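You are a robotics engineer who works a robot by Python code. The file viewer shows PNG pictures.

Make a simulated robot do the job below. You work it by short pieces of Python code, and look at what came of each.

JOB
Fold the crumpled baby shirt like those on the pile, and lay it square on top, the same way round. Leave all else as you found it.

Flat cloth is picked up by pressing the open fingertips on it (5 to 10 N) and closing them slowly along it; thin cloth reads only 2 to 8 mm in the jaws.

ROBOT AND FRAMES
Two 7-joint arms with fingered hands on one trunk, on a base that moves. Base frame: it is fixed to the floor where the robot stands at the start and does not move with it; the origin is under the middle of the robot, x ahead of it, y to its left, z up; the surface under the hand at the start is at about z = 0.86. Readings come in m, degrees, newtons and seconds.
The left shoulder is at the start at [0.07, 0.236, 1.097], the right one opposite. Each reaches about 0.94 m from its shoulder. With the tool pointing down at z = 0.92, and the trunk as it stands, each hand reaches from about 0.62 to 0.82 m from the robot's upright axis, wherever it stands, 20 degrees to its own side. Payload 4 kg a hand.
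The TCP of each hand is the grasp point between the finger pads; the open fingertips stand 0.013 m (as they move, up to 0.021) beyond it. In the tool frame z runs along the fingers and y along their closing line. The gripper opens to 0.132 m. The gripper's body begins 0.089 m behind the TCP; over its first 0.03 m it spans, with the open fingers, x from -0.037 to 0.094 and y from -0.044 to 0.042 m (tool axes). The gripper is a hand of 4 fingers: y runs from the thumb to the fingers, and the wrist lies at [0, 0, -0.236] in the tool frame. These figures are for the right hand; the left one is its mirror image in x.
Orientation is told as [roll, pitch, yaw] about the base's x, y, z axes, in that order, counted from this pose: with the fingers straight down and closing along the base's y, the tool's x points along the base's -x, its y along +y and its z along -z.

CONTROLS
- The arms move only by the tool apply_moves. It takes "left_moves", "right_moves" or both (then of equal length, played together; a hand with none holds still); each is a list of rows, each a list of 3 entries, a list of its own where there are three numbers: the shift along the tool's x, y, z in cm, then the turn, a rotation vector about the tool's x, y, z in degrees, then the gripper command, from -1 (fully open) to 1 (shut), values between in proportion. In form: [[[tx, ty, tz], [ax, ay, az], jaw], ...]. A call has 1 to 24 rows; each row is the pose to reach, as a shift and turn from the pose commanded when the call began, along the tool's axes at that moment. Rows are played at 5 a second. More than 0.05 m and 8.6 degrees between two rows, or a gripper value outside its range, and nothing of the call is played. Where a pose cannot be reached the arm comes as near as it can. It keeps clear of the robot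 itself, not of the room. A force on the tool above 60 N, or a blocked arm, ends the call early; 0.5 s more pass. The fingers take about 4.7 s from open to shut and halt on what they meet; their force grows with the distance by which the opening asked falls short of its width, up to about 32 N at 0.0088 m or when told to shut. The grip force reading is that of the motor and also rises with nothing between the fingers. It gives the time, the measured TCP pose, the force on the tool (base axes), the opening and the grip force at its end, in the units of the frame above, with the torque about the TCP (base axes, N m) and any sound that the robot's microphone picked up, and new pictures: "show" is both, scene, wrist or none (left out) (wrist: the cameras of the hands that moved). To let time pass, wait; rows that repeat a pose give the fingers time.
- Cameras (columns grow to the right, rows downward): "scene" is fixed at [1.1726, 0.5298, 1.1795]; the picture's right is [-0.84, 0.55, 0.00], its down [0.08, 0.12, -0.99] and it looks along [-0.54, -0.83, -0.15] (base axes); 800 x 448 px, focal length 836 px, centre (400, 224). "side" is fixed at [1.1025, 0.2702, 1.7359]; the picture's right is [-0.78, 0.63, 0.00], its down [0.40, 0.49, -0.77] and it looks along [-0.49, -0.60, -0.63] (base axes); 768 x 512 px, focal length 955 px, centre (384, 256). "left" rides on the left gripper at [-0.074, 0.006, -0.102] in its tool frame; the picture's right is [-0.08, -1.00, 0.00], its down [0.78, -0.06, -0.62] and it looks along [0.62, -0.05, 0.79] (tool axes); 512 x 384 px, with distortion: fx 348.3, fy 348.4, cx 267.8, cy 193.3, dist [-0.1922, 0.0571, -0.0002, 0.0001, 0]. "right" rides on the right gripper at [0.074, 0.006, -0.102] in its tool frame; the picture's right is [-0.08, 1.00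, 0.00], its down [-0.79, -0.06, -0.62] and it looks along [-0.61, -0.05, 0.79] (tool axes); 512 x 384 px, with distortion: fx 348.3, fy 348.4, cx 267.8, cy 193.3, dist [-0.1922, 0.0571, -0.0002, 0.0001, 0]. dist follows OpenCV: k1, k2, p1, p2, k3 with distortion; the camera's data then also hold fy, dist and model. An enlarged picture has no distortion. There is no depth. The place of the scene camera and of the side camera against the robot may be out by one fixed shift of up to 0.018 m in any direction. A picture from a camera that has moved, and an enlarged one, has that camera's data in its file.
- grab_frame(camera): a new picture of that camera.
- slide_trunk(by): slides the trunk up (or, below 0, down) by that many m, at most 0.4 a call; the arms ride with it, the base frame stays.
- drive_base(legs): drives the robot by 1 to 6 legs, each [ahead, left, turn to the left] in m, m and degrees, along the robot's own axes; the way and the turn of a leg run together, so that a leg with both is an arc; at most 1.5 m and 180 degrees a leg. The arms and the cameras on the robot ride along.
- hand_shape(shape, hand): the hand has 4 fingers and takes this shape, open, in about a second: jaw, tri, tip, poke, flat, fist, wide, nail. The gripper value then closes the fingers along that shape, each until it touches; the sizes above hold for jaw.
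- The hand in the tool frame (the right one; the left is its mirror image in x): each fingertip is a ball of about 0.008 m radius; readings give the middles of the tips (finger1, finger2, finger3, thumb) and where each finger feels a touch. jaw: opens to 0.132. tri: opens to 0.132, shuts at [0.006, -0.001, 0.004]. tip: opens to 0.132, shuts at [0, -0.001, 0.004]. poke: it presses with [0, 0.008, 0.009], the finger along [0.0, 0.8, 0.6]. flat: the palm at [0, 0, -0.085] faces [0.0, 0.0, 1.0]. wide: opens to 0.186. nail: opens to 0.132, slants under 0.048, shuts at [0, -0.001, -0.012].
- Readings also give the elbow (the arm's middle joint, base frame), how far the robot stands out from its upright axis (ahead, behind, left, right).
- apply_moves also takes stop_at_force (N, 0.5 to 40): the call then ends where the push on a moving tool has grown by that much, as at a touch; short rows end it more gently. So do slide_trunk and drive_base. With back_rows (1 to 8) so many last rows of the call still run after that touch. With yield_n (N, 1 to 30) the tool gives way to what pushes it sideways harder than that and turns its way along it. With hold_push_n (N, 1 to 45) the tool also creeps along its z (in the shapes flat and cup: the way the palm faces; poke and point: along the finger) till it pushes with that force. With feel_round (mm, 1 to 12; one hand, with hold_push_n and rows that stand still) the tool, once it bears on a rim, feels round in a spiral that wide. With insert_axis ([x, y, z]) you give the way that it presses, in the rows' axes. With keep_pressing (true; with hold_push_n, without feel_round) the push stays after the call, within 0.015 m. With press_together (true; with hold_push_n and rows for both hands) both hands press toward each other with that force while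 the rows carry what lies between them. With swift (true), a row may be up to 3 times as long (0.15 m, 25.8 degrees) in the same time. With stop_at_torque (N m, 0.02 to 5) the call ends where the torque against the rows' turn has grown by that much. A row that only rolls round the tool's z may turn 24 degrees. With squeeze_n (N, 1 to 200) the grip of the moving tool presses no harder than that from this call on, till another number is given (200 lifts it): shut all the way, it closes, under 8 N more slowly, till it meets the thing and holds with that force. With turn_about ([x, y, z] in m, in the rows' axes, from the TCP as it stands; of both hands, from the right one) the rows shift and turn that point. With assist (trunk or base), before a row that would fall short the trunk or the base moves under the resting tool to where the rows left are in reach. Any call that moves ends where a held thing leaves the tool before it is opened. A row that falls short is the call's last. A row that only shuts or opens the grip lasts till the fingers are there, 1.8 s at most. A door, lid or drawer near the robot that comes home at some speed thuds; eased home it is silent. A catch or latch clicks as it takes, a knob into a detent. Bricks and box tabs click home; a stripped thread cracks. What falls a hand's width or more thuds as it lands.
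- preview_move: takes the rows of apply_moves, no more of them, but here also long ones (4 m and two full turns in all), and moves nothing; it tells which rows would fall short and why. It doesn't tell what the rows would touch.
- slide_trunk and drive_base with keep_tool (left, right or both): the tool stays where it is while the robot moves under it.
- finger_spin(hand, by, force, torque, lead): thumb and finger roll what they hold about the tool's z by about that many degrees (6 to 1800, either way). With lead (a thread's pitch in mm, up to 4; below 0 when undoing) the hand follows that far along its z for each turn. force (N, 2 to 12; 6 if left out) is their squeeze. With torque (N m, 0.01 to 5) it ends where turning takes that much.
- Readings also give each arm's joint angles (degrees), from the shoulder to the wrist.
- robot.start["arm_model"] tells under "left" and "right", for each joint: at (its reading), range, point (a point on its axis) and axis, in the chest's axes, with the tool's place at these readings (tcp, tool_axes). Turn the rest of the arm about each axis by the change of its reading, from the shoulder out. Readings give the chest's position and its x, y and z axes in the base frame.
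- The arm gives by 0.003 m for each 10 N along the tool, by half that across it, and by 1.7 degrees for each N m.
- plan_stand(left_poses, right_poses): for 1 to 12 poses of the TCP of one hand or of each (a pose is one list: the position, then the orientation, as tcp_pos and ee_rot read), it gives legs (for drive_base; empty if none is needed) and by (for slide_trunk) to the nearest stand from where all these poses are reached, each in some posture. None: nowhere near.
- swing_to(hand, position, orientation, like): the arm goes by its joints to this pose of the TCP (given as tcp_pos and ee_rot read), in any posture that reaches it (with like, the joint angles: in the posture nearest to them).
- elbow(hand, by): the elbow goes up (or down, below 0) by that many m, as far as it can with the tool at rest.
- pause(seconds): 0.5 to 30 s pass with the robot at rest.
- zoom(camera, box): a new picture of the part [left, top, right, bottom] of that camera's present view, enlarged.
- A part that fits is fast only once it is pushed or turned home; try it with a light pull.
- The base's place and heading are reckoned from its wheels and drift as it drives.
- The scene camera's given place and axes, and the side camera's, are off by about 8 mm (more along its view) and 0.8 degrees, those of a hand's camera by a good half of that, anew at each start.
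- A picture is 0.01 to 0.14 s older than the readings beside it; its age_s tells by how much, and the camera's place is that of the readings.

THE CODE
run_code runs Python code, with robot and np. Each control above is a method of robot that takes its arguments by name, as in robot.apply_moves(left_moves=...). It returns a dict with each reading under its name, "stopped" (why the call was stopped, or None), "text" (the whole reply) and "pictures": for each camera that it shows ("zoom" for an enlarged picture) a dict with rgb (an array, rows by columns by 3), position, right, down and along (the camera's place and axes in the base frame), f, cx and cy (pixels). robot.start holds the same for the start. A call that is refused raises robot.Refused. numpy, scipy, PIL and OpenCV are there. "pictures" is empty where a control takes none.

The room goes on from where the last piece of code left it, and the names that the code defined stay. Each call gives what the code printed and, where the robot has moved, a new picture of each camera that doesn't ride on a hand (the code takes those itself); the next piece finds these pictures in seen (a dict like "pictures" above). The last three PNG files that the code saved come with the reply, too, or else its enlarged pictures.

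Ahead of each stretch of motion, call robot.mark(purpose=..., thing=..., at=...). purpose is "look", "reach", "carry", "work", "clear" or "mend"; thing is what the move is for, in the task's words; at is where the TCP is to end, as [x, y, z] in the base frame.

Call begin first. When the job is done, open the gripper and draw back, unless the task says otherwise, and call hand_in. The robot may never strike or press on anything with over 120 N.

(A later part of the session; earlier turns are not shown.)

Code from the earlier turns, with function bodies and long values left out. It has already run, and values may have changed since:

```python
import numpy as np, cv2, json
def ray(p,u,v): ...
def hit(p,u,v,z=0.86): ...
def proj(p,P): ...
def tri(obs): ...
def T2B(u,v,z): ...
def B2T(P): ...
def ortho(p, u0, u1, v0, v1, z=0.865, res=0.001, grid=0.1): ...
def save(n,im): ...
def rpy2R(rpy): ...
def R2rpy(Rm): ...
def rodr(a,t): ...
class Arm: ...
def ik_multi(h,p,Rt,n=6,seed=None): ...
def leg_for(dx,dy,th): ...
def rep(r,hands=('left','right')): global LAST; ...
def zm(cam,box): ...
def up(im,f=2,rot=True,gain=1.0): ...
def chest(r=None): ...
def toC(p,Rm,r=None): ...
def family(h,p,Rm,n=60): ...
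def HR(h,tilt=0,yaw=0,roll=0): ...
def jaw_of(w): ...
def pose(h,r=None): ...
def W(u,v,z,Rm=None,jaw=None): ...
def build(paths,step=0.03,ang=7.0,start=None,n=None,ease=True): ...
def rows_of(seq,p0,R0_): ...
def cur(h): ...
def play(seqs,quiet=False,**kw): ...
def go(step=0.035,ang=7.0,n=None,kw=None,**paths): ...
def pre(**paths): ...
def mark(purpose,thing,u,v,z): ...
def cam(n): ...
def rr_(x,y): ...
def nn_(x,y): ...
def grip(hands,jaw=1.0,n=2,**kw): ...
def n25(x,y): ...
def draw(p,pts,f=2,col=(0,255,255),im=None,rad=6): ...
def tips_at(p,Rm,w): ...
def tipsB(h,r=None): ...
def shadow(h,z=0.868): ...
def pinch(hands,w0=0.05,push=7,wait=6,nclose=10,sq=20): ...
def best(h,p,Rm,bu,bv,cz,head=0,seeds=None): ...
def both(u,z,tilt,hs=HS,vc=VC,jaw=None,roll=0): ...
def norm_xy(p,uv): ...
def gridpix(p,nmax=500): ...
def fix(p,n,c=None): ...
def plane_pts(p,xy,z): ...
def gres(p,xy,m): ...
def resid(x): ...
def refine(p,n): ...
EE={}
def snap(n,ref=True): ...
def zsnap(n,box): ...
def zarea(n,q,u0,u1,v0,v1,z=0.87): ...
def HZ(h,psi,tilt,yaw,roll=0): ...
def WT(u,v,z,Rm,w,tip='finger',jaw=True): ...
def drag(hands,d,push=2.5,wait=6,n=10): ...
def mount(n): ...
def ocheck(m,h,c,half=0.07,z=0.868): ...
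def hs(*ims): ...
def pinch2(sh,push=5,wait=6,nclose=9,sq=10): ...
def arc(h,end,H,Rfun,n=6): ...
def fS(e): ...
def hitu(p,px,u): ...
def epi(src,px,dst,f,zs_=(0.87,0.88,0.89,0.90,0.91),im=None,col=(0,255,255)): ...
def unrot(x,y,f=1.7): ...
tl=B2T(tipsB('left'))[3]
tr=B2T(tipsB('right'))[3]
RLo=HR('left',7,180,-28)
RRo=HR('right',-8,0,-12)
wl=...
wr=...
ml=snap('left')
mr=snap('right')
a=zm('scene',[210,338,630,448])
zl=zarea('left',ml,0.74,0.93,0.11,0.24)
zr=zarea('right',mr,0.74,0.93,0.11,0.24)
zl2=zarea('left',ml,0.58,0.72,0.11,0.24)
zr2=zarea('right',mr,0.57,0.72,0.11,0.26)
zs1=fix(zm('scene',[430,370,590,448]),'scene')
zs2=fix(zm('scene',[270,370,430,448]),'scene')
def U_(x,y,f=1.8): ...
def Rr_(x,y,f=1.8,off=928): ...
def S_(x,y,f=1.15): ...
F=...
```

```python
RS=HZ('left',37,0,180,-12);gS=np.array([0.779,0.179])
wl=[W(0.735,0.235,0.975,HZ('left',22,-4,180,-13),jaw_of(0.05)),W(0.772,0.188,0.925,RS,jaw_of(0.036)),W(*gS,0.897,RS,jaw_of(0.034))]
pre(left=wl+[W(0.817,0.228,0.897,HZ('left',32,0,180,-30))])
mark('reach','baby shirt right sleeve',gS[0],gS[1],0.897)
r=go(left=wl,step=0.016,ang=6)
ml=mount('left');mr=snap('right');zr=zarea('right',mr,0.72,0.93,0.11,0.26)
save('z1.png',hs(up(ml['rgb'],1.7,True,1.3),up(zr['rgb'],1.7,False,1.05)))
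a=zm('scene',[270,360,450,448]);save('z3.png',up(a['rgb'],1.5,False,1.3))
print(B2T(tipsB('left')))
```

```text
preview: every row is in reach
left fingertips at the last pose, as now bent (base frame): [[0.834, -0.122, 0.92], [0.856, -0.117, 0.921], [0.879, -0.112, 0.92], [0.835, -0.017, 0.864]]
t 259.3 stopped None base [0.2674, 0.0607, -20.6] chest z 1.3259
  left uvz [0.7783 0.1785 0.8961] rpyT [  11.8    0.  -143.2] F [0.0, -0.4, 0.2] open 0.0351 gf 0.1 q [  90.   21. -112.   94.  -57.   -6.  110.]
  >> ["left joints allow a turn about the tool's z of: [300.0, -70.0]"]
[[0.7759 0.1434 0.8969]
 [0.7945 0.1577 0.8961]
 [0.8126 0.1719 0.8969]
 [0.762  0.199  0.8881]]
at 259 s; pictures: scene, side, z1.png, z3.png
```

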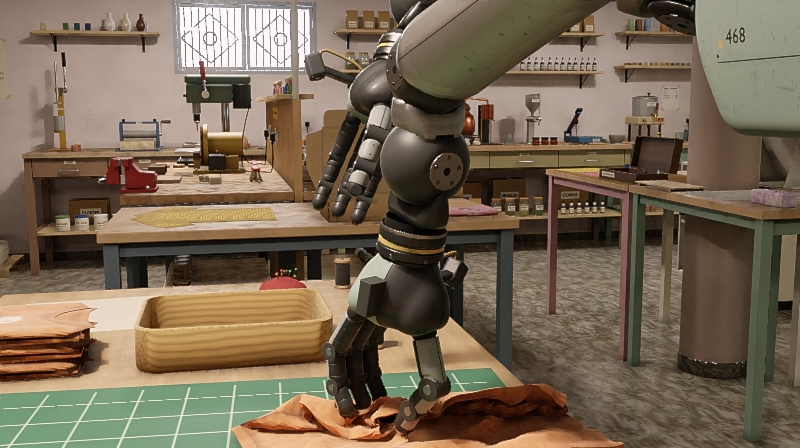

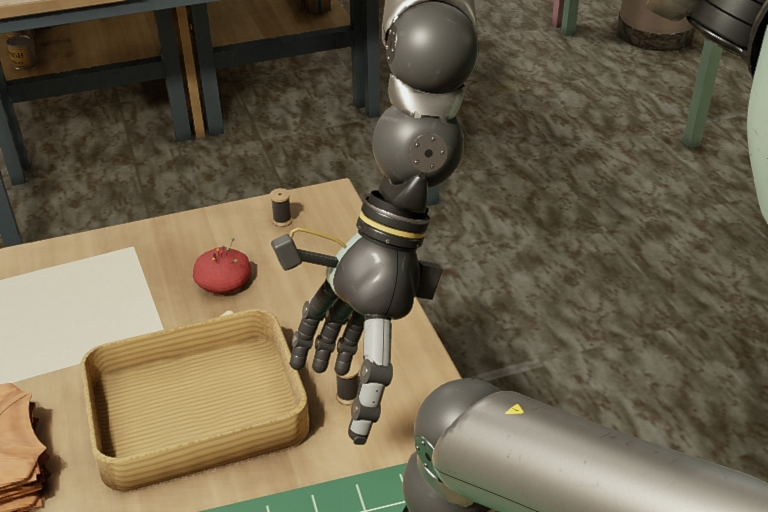

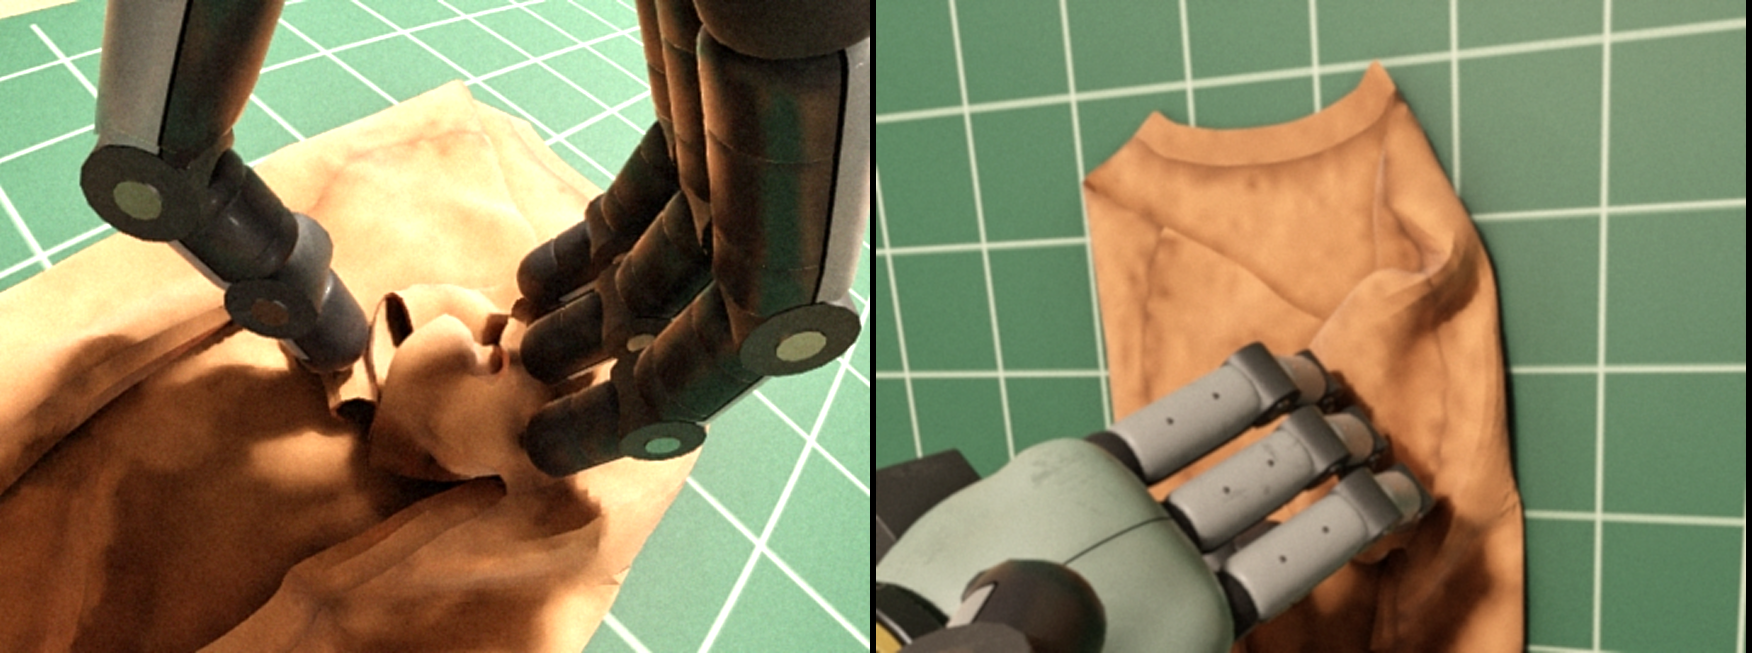

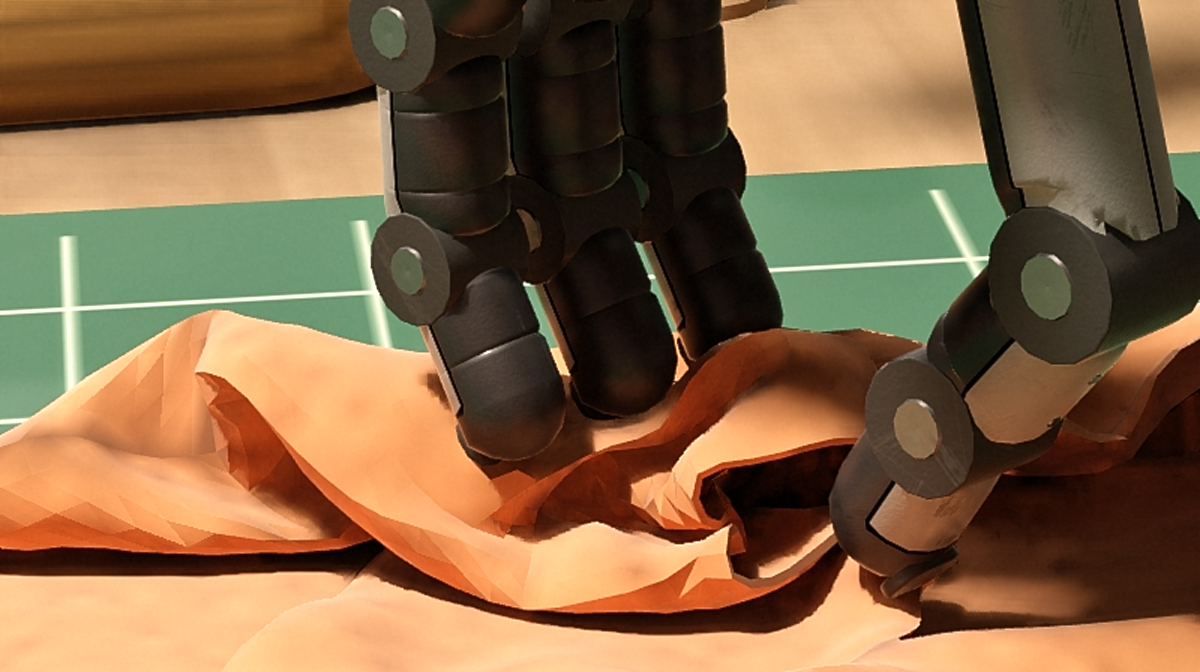

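```python
mark('work','baby shirt right sleeve',0.778,0.181,0.895)
r=go(left=[W(0.778,0.181,0.895,RS,jaw_of(0.016)),W(0.778,0.181,0.8945,RS,1.0)],n=8)
r=grip(['left'],1.0,1)
m0=mount('left');a0=zm('scene',[270,360,450,448])
r=go(left=[W(0.783,0.186,0.905,RS),W(0.795,0.202,0.912,HZ('left',35,0,180,-20))],step=0.007,ang=4)
ml=mount('left');mr=snap('right');zr=zarea('right',mr,0.72,0.93,0.11,0.26)
save('z1.png',hs(up(m0['rgb'],1.2,True,1.1),up(ml['rgb'],1.2,True,1.1),up(zr['rgb'],1.2,False,1.05)))
a=zm('scene',[250,350,450,448]);save('z3.png',hs(up(a0['rgb'],1.15,False,1.3),up(a['rgb'],1.15,False,1.3)))
```

```text
t 261.7 stopped None base [0.2674, 0.0607, -20.6] chest z 1.3259
  left uvz [0.7778 0.1808 0.8953] rpyT [  11.9    0.  -143.2] F [0.2, -0.3, 0.1] open 0.0087 gf 10.1 q [  90.   21. -112.   94.  -56.   -6.  110.]
  >> ["left joints allow a turn about the tool's z of: [300.0, -70.0]"]
t 262.6 stopped None base [0.2674, 0.0607, -20.6] chest z 1.3259
  left uvz [0.7778 0.1808 0.8953] rpyT [  11.9    0.  -143.2] F [0.2, -0.3, 0.1] open 0.0057 gf 9.9 q [  90.   21. -112.   94.  -56.   -6.  110.]
t 265.0 stopped None base [0.2674, 0.0607, -20.6] chest z 1.3255
  left uvz [0.7949 0.2032 0.9117] rpyT [  20.2   -0.1 -144.7] F [0.2, -0.7, 0.1] open 0.0036 gf 10.3 q [  90.   31. -112.  100.  -48.   -8.  102.]
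  >> ["left joints allow a turn about the tool's z of: [290.0, -80.0]"]
at 265 s; pictures: scene, side, z1.png, z3.png
```

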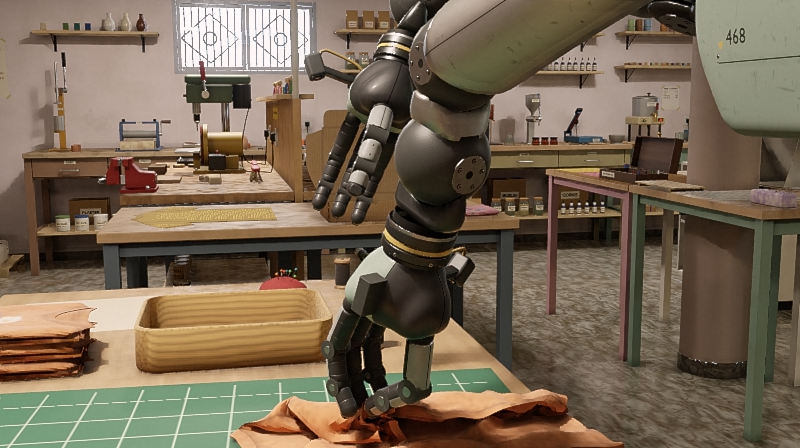

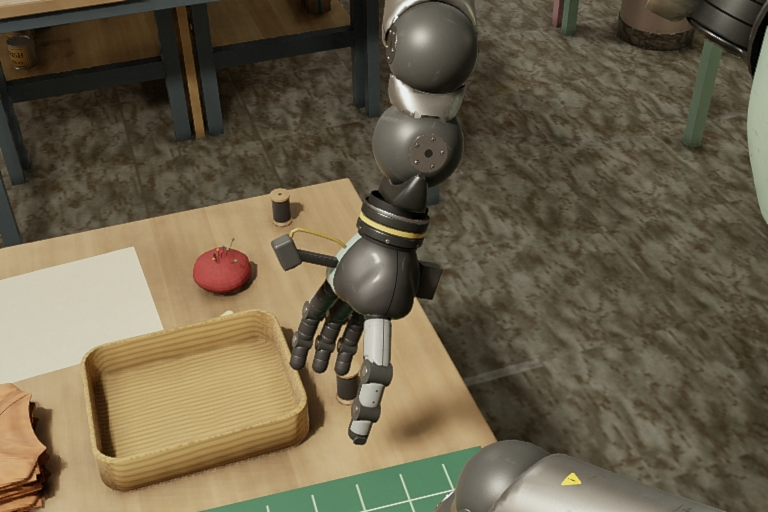

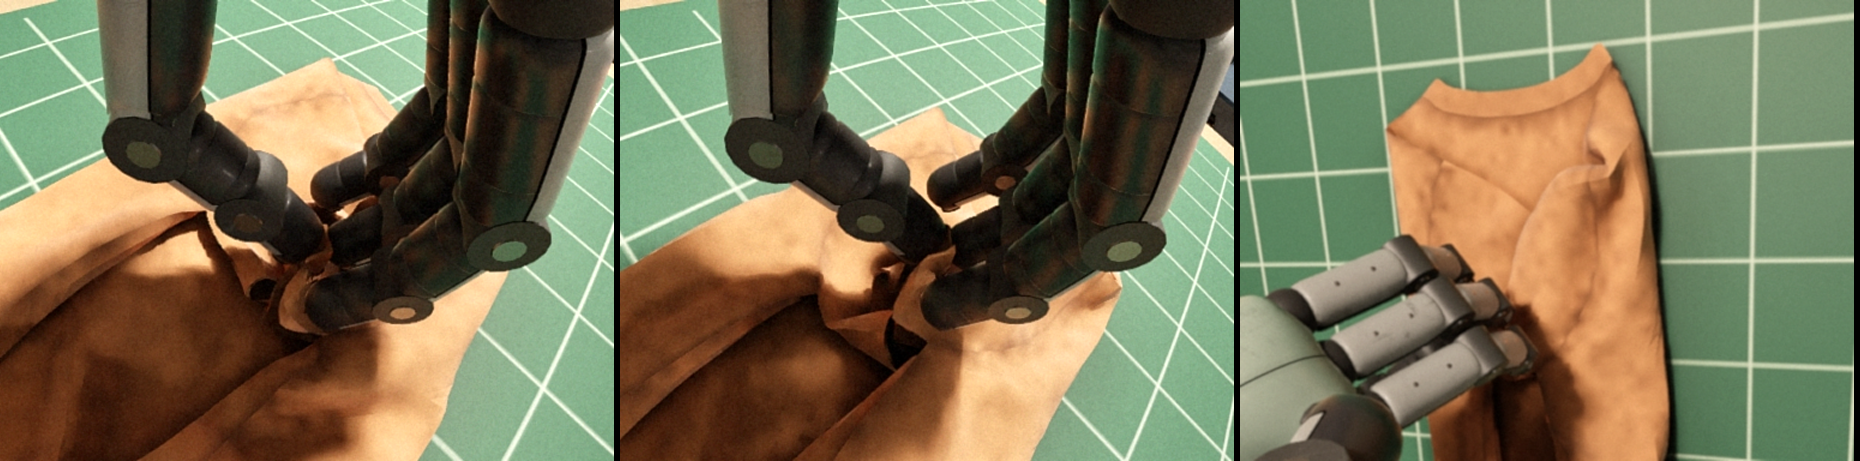

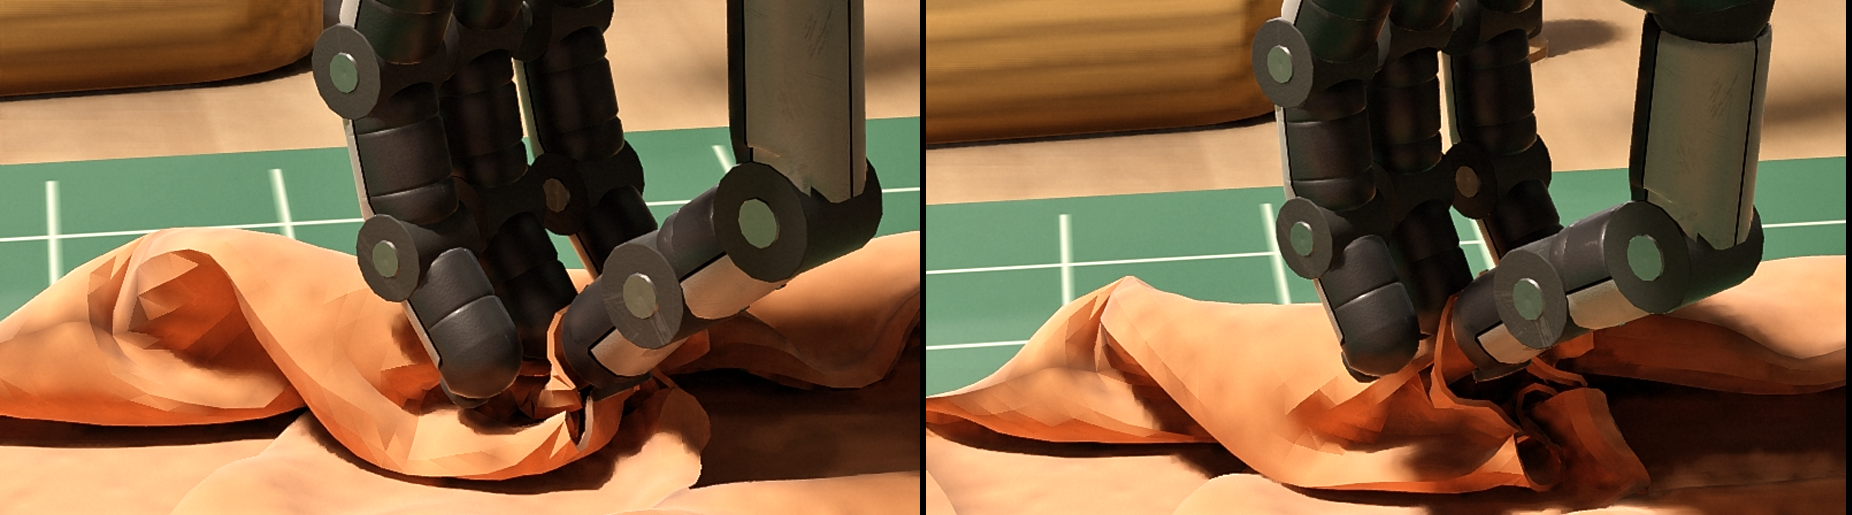

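```python
b=zm('left',[190,60,370,195]);save('z1.png',up(b['rgb'],2.2,True,1.5))
a=zm('scene',[330,385,420,448]);save('z3.png',up(a['rgb'],1.6,False,1.6))
save('o1.png',ortho(mr,0.55,0.95,0.06,0.34,z=0.874,res=0.0005,grid=0.05))
```

```text
at 265 s; pictures: z1.png, z3.png, o1.png
```

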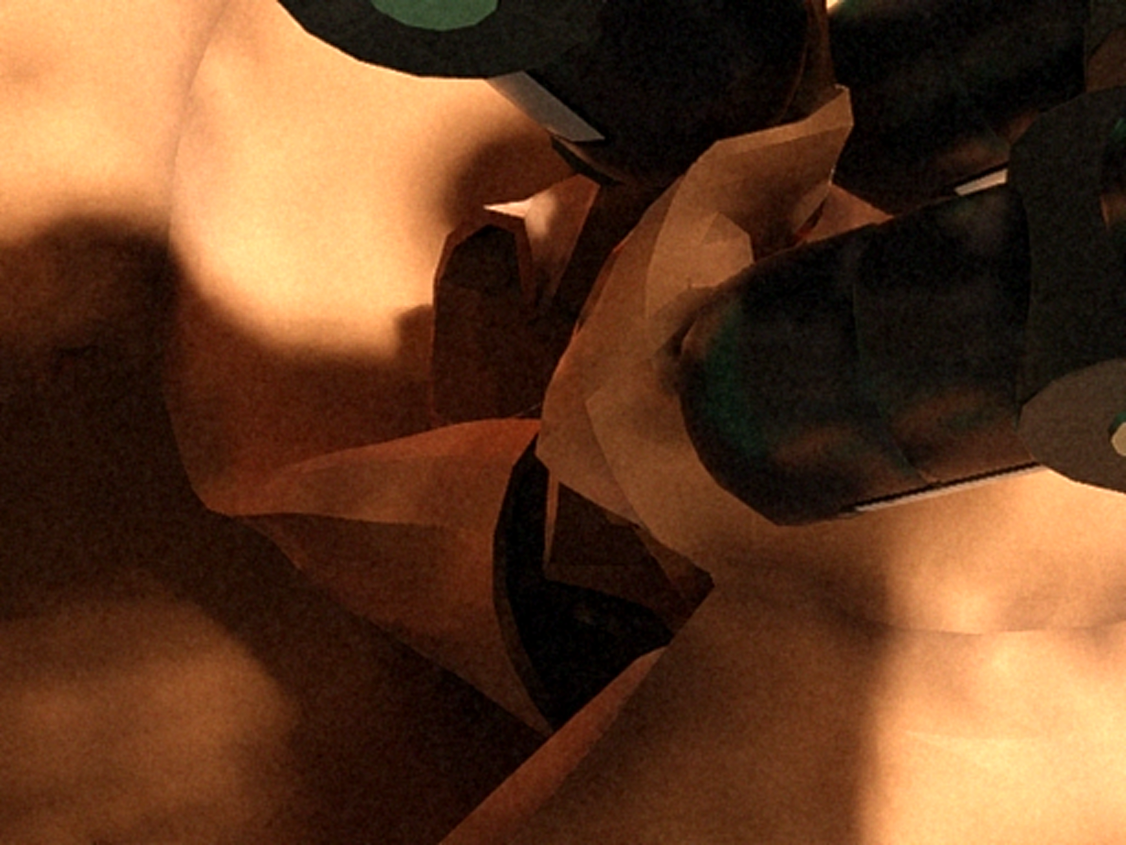

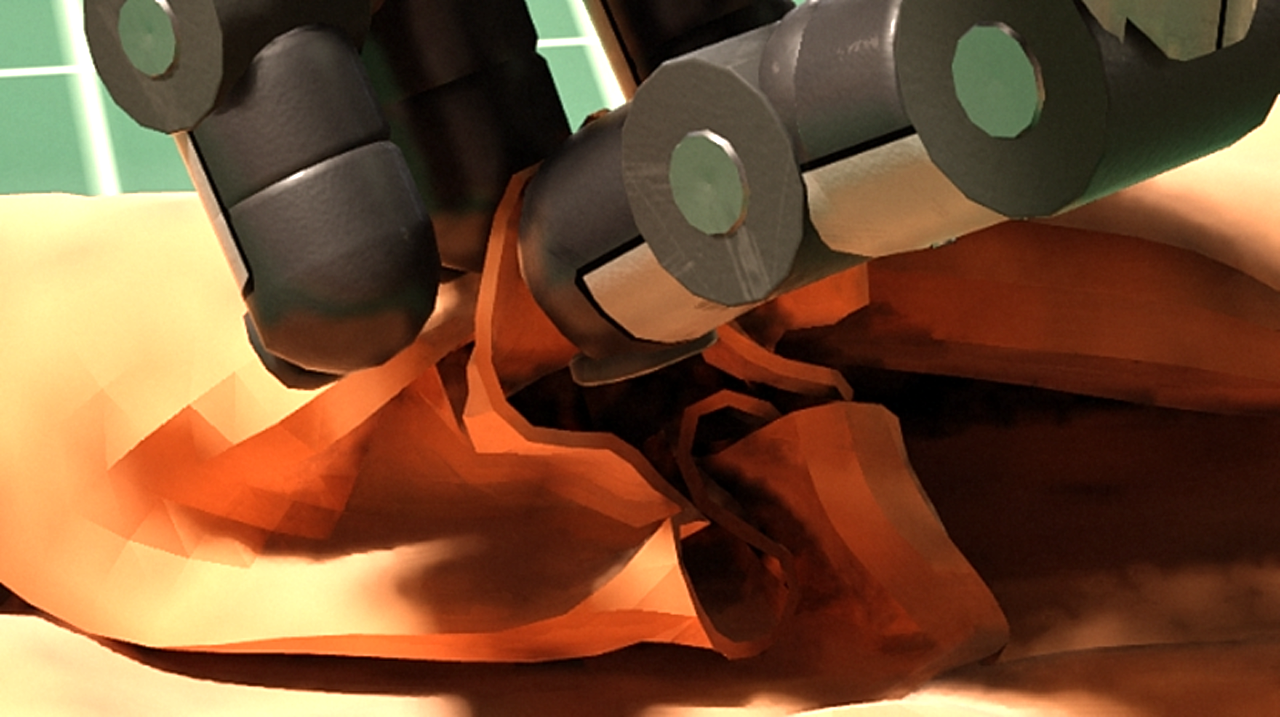

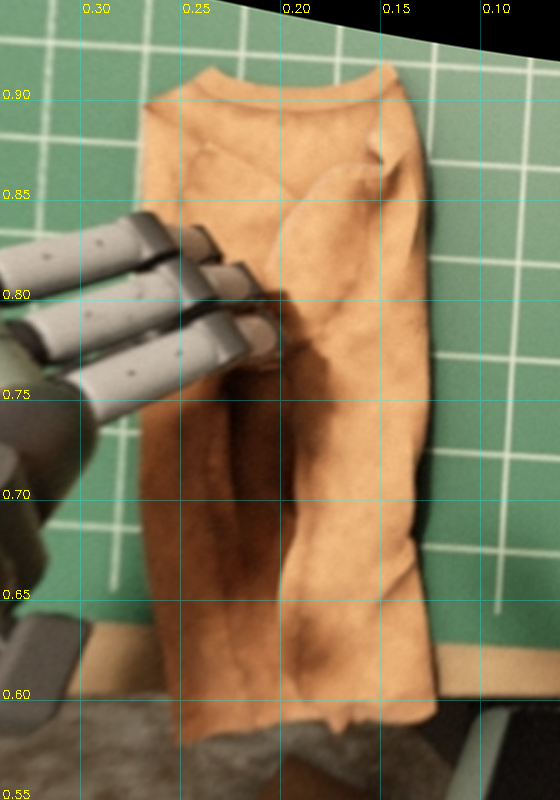

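```python
mark('work','baby shirt right sleeve',0.803,0.196,0.93)
r=go(left=[W(0.798,0.196,0.924,HZ('left',35,0,180,-24)),W(0.803,0.195,0.932,HZ('left',35,0,180,-28))],step=0.007,ang=4)
ml=mount('left');mr=snap('right');zr=zarea('right',mr,0.72,0.93,0.11,0.26)
b=zm('left',[150,0,410,195])
save('z1.png',hs(up(b['rgb'],1.7,True,1.3),up(zr['rgb'],1.7,False,1.05)))
a=zm('scene',[250,350,450,448]);save('z3.png',up(a['rgb'],1.6,False,1.3))
```

```text
t 266.5 stopped None base [0.2674, 0.0607, -20.6] chest z 1.3255
  left uvz [0.8034 0.1944 0.932 ] rpyT [  28.    -0.1 -145. ] F [0.1, -0.5, 0.5] open 0.0036 gf 10.1 q [  90.   36. -111.  104.  -42.  -11.   99.]
  >> ["left joints allow a turn about the tool's z of: [280.0, -80.0]"]
at 269 s; pictures: scene, side, z1.png, z3.png
```

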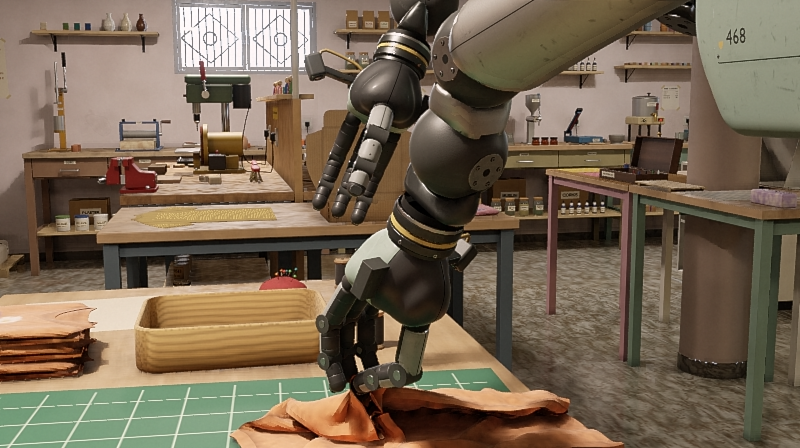

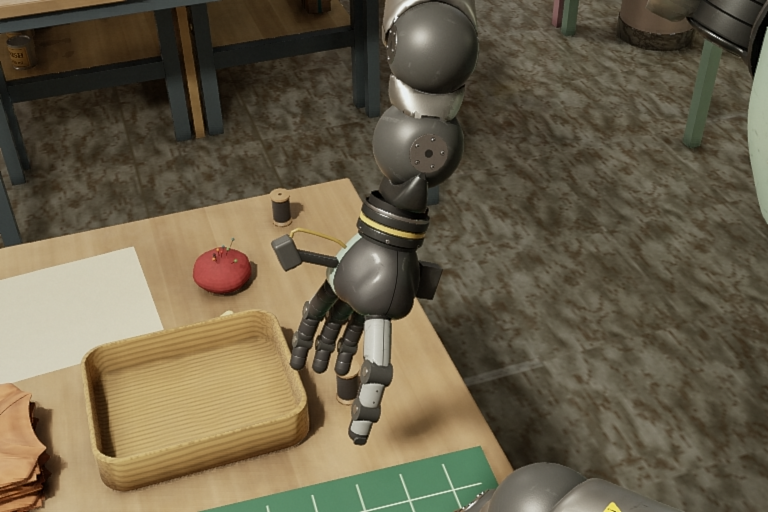

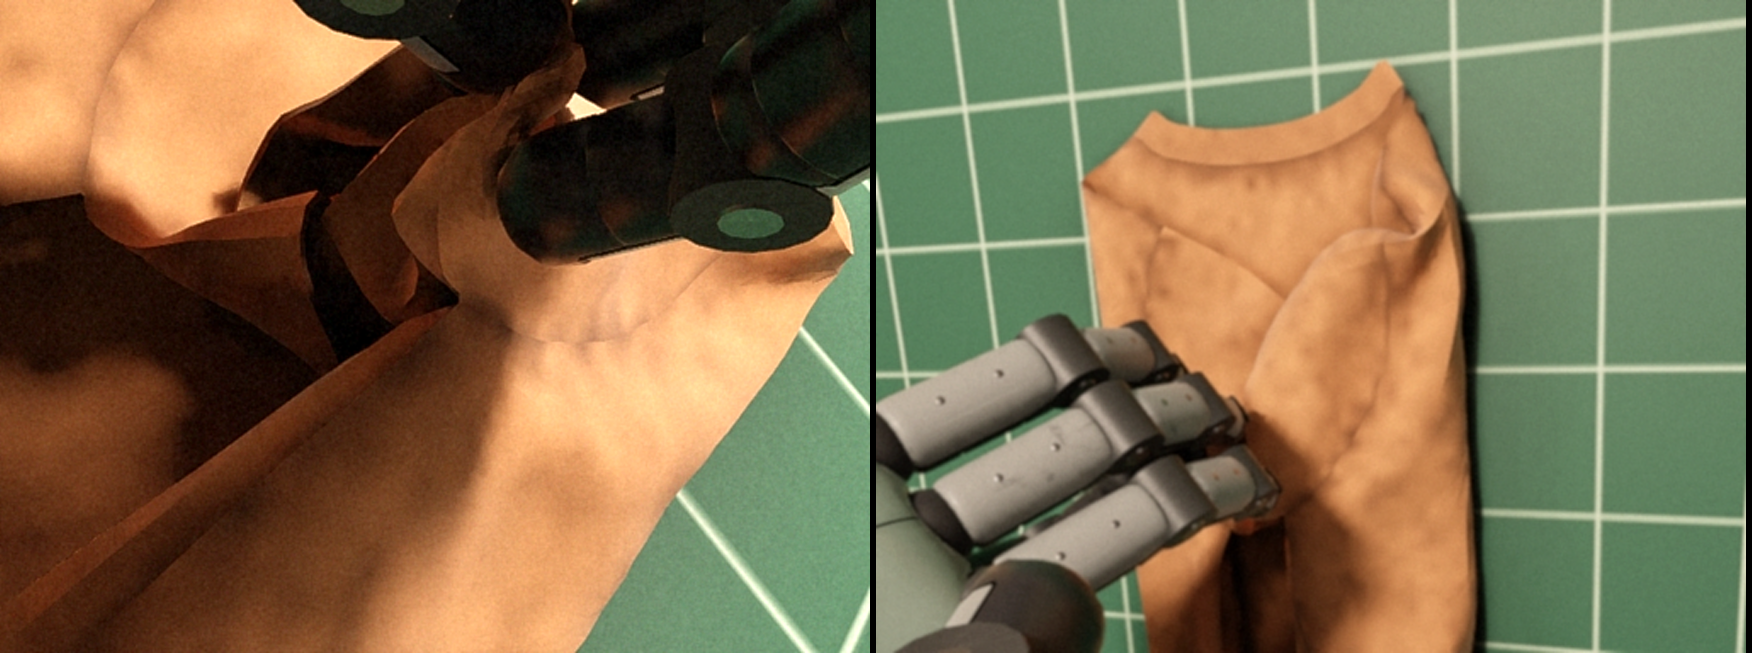

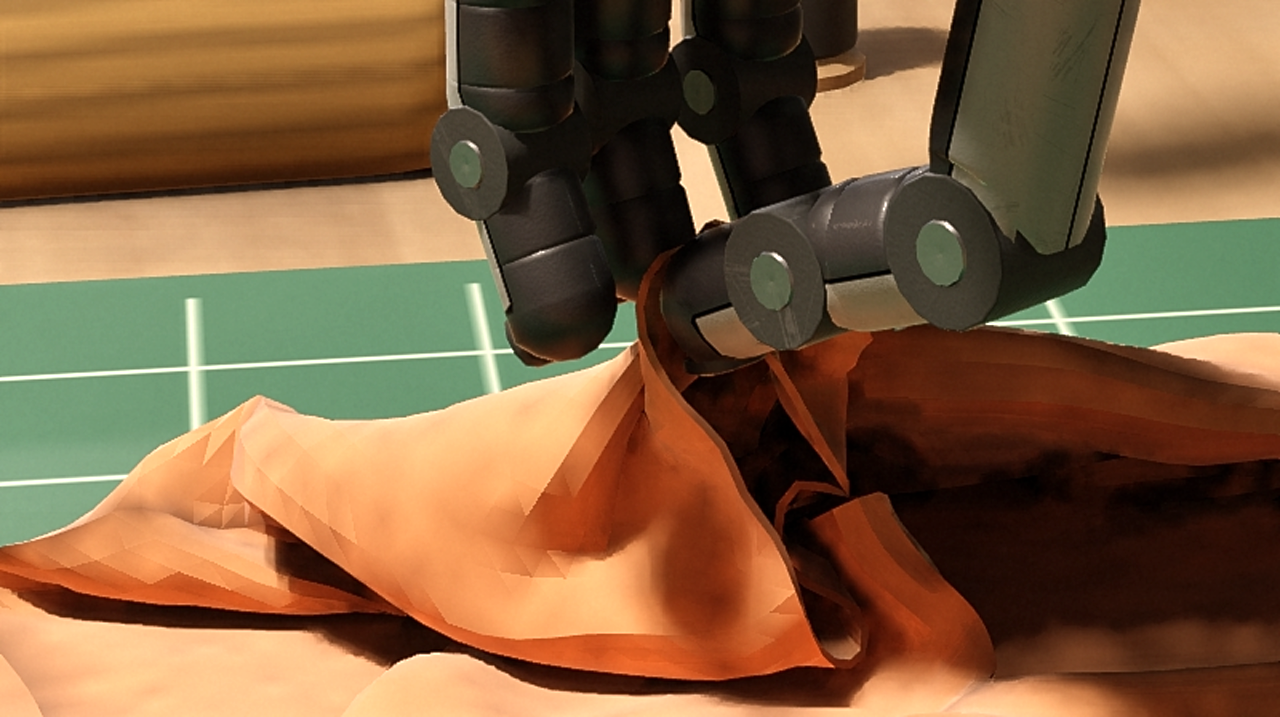

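```python
Re=HZ('left',35,0,180,-20)
mark('work','baby shirt right sleeve',0.812,0.222,0.90)
r=go(left=[W(0.810,0.210,0.922,HZ('left',35,0,180,-24)),W(0.812,0.220,0.901,Re)],step=0.007,ang=4)
tl=B2T(tipsB('left'))[3];d=np.array([-0.57,0.82,0])
mark('clear','baby shirt right sleeve',0.78,0.27,0.99)
r=go(left=[WT(*(tl+d*0.012),Re,0.02,'thumb'),WT(*(tl+d*0.022+[0,0,0.003]),Re,0.028,'thumb')],n=7)
r=go(left=[W(0.80,0.24,0.95,HZ('left',30,0,180,-18),jaw_of(0.04)),W(0.78,0.27,0.99,HZ('left',20,-8,180,-18),jaw_of(0.06))],step=0.018,ang=5)
ml=snap('left');mr=snap('right');zr=zarea('right',mr,0.74,0.93,0.11,0.26);zl=zarea('left',ml,0.76,0.93,0.12,0.26)
save('z1.png',hs(up(zl['rgb'],1.8,True,1.1),up(zr['rgb'],1.8,False,1.05)))
zs2=fix(zm('scene',[230,360,430,448]),'scene');save('z3.png',up(zs2['rgb'],1.6,False,1.3))
save('o1.png',hs(ortho(ml,0.70,0.95,0.06,0.34,z=0.878,res=0.0004,grid=0.02),ortho(mr,0.70,0.95,0.06,0.34,z=0.878,res=0.0004,grid=0.02)))
```

```text
t 270.9 stopped None base [0.2674, 0.0607, -20.6] chest z 1.328
  left uvz [0.8119 0.2202 0.9007] rpyT [  20.1    0.1 -145.1] F [0.1, -0.5, 0.5] open 0.0036 gf 10.1 q [  89.   31. -114.   96.  -46.   -6.   98.]
  >> ["left joints allow a turn about the tool's z of: [280.0, -80.0]"]
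t 272.9 stopped None base [0.2674, 0.0607, -20.6] chest z 1.328
  left uvz [0.8085 0.2258 0.9118] rpyT [  20.2    0.1 -145.1] F [0.2, -0.3, 0.2] open 0.027 gf 0.1 q [  90.   33. -113.   98.  -47.   -6.   98.]
  >> ["left joints allow a turn about the tool's z of: [280.0, -80.0]"]
t 274.7 stopped None base [0.2674, 0.0607, -20.6] chest z 1.3263
  left uvz [0.7801 0.2691 0.9905] rpyT [  18.    -7.7 -162.3] F [0.0, -0.3, 0.2] open 0.0573 gf 0.1 q [ 101.   39. -113.   99.  -56.   16.   82.]
  >> ["left joints allow a turn about the tool's z of: [260.0, -100.0]"]
at 275 s; pictures: scene, side, z1.png, z3.png, o1.png
```

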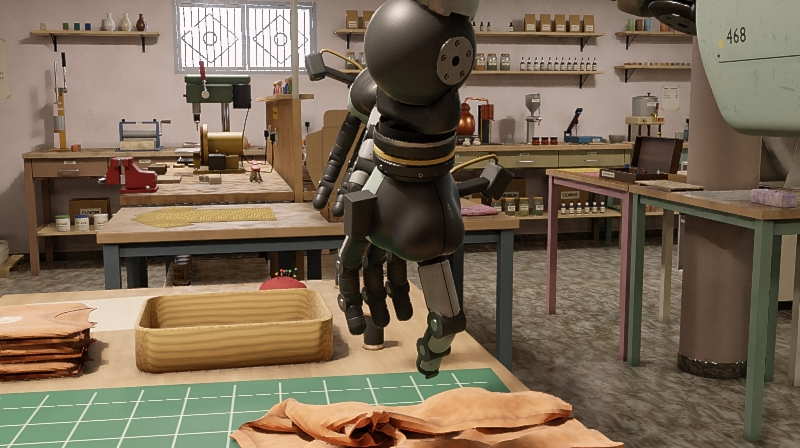

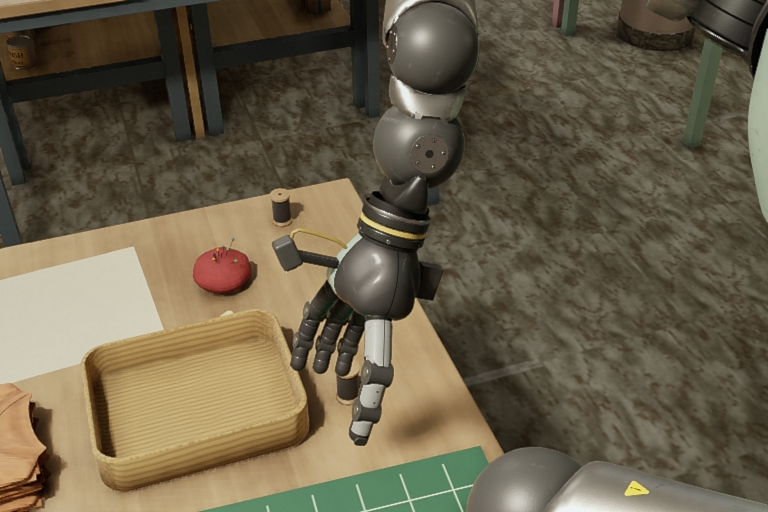

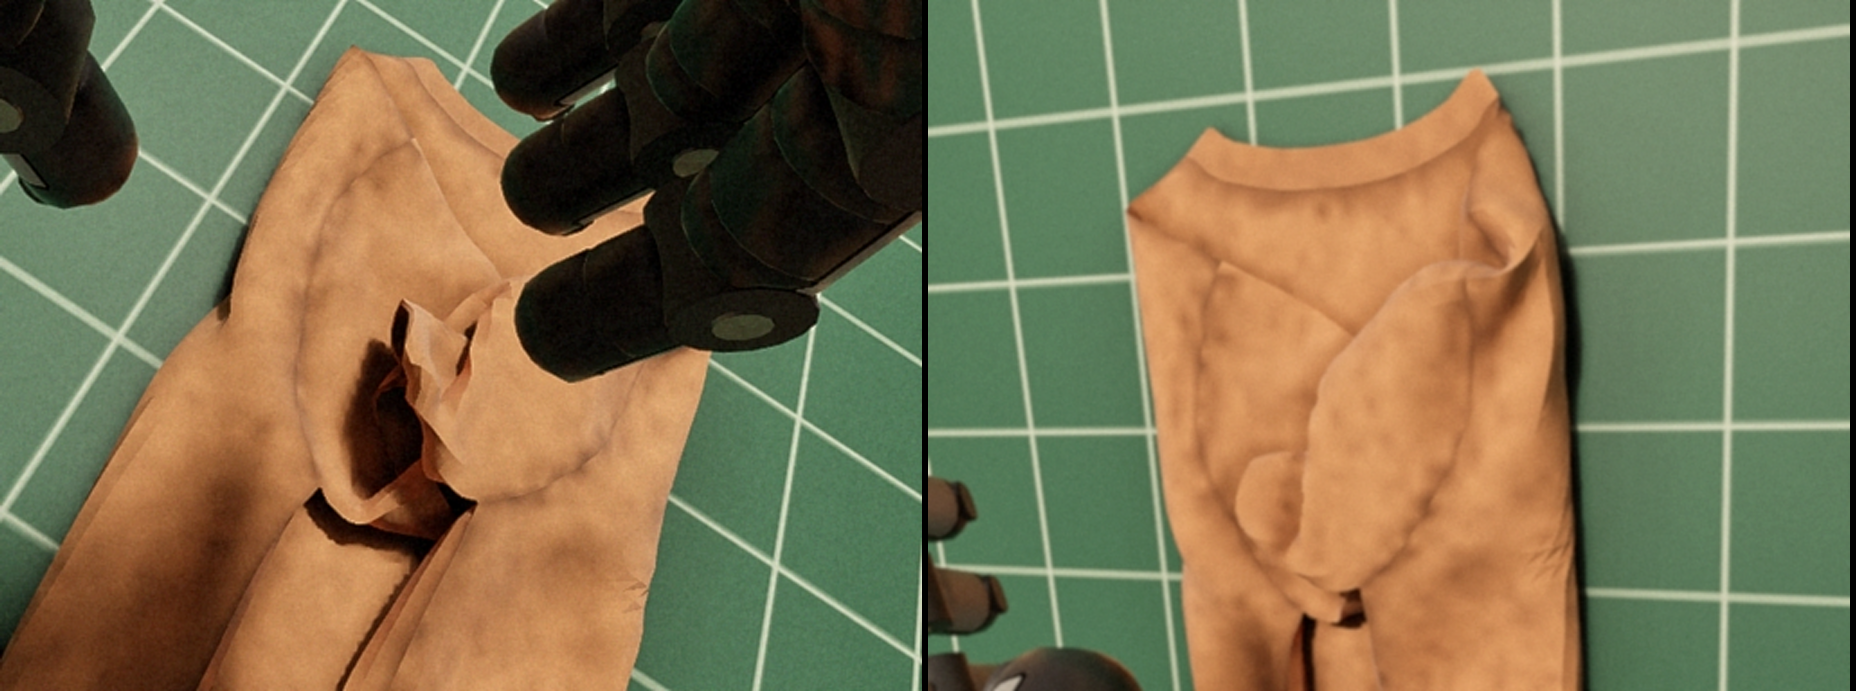

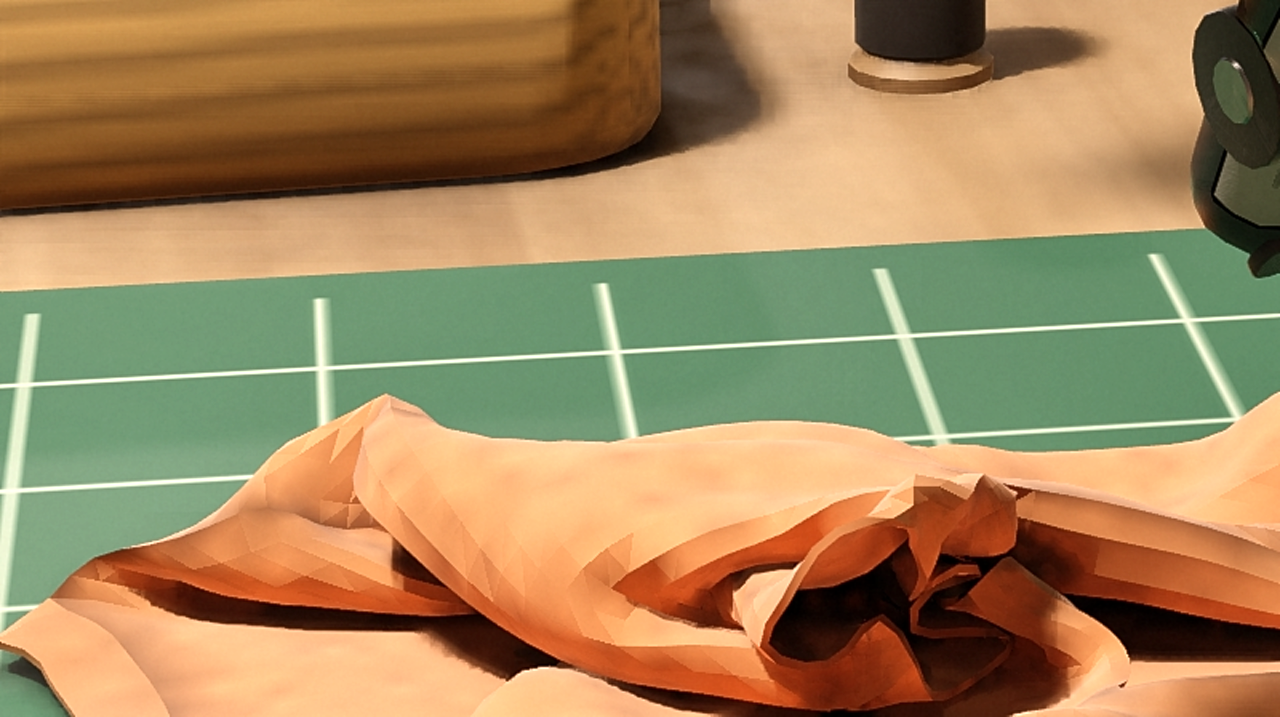

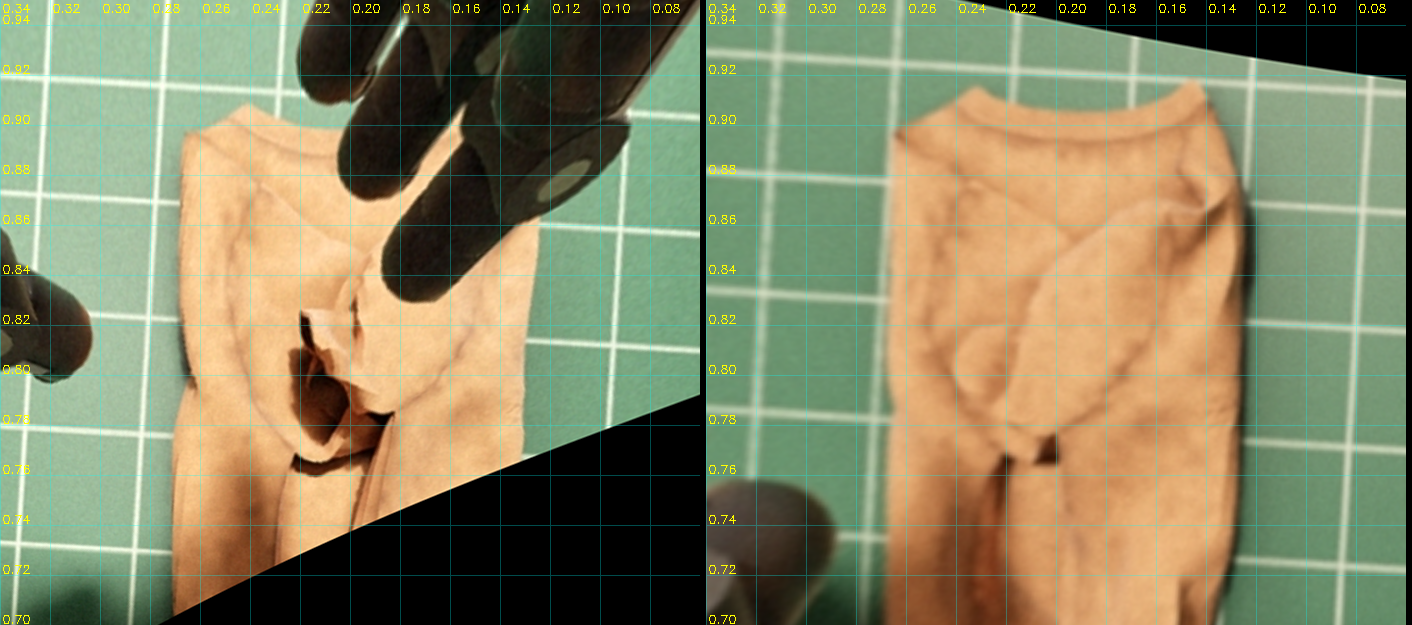

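```python
zl=zarea('left',ml,0.765,0.84,0.18,0.24,z=0.885);zr=zarea('right',mr,0.765,0.84,0.17,0.25,z=0.885);zs=fix(zm('scene',[320,400,410,448]),'scene')
save('z1.png',hs(up(zl['rgb'],1.8,True,1.35),up(zr['rgb'],1.8,False,1.05)))
save('z3.png',up(zs['rgb'],1.6,False,1.5))
```

```text
at 275 s; pictures: z1.png, z3.png
```

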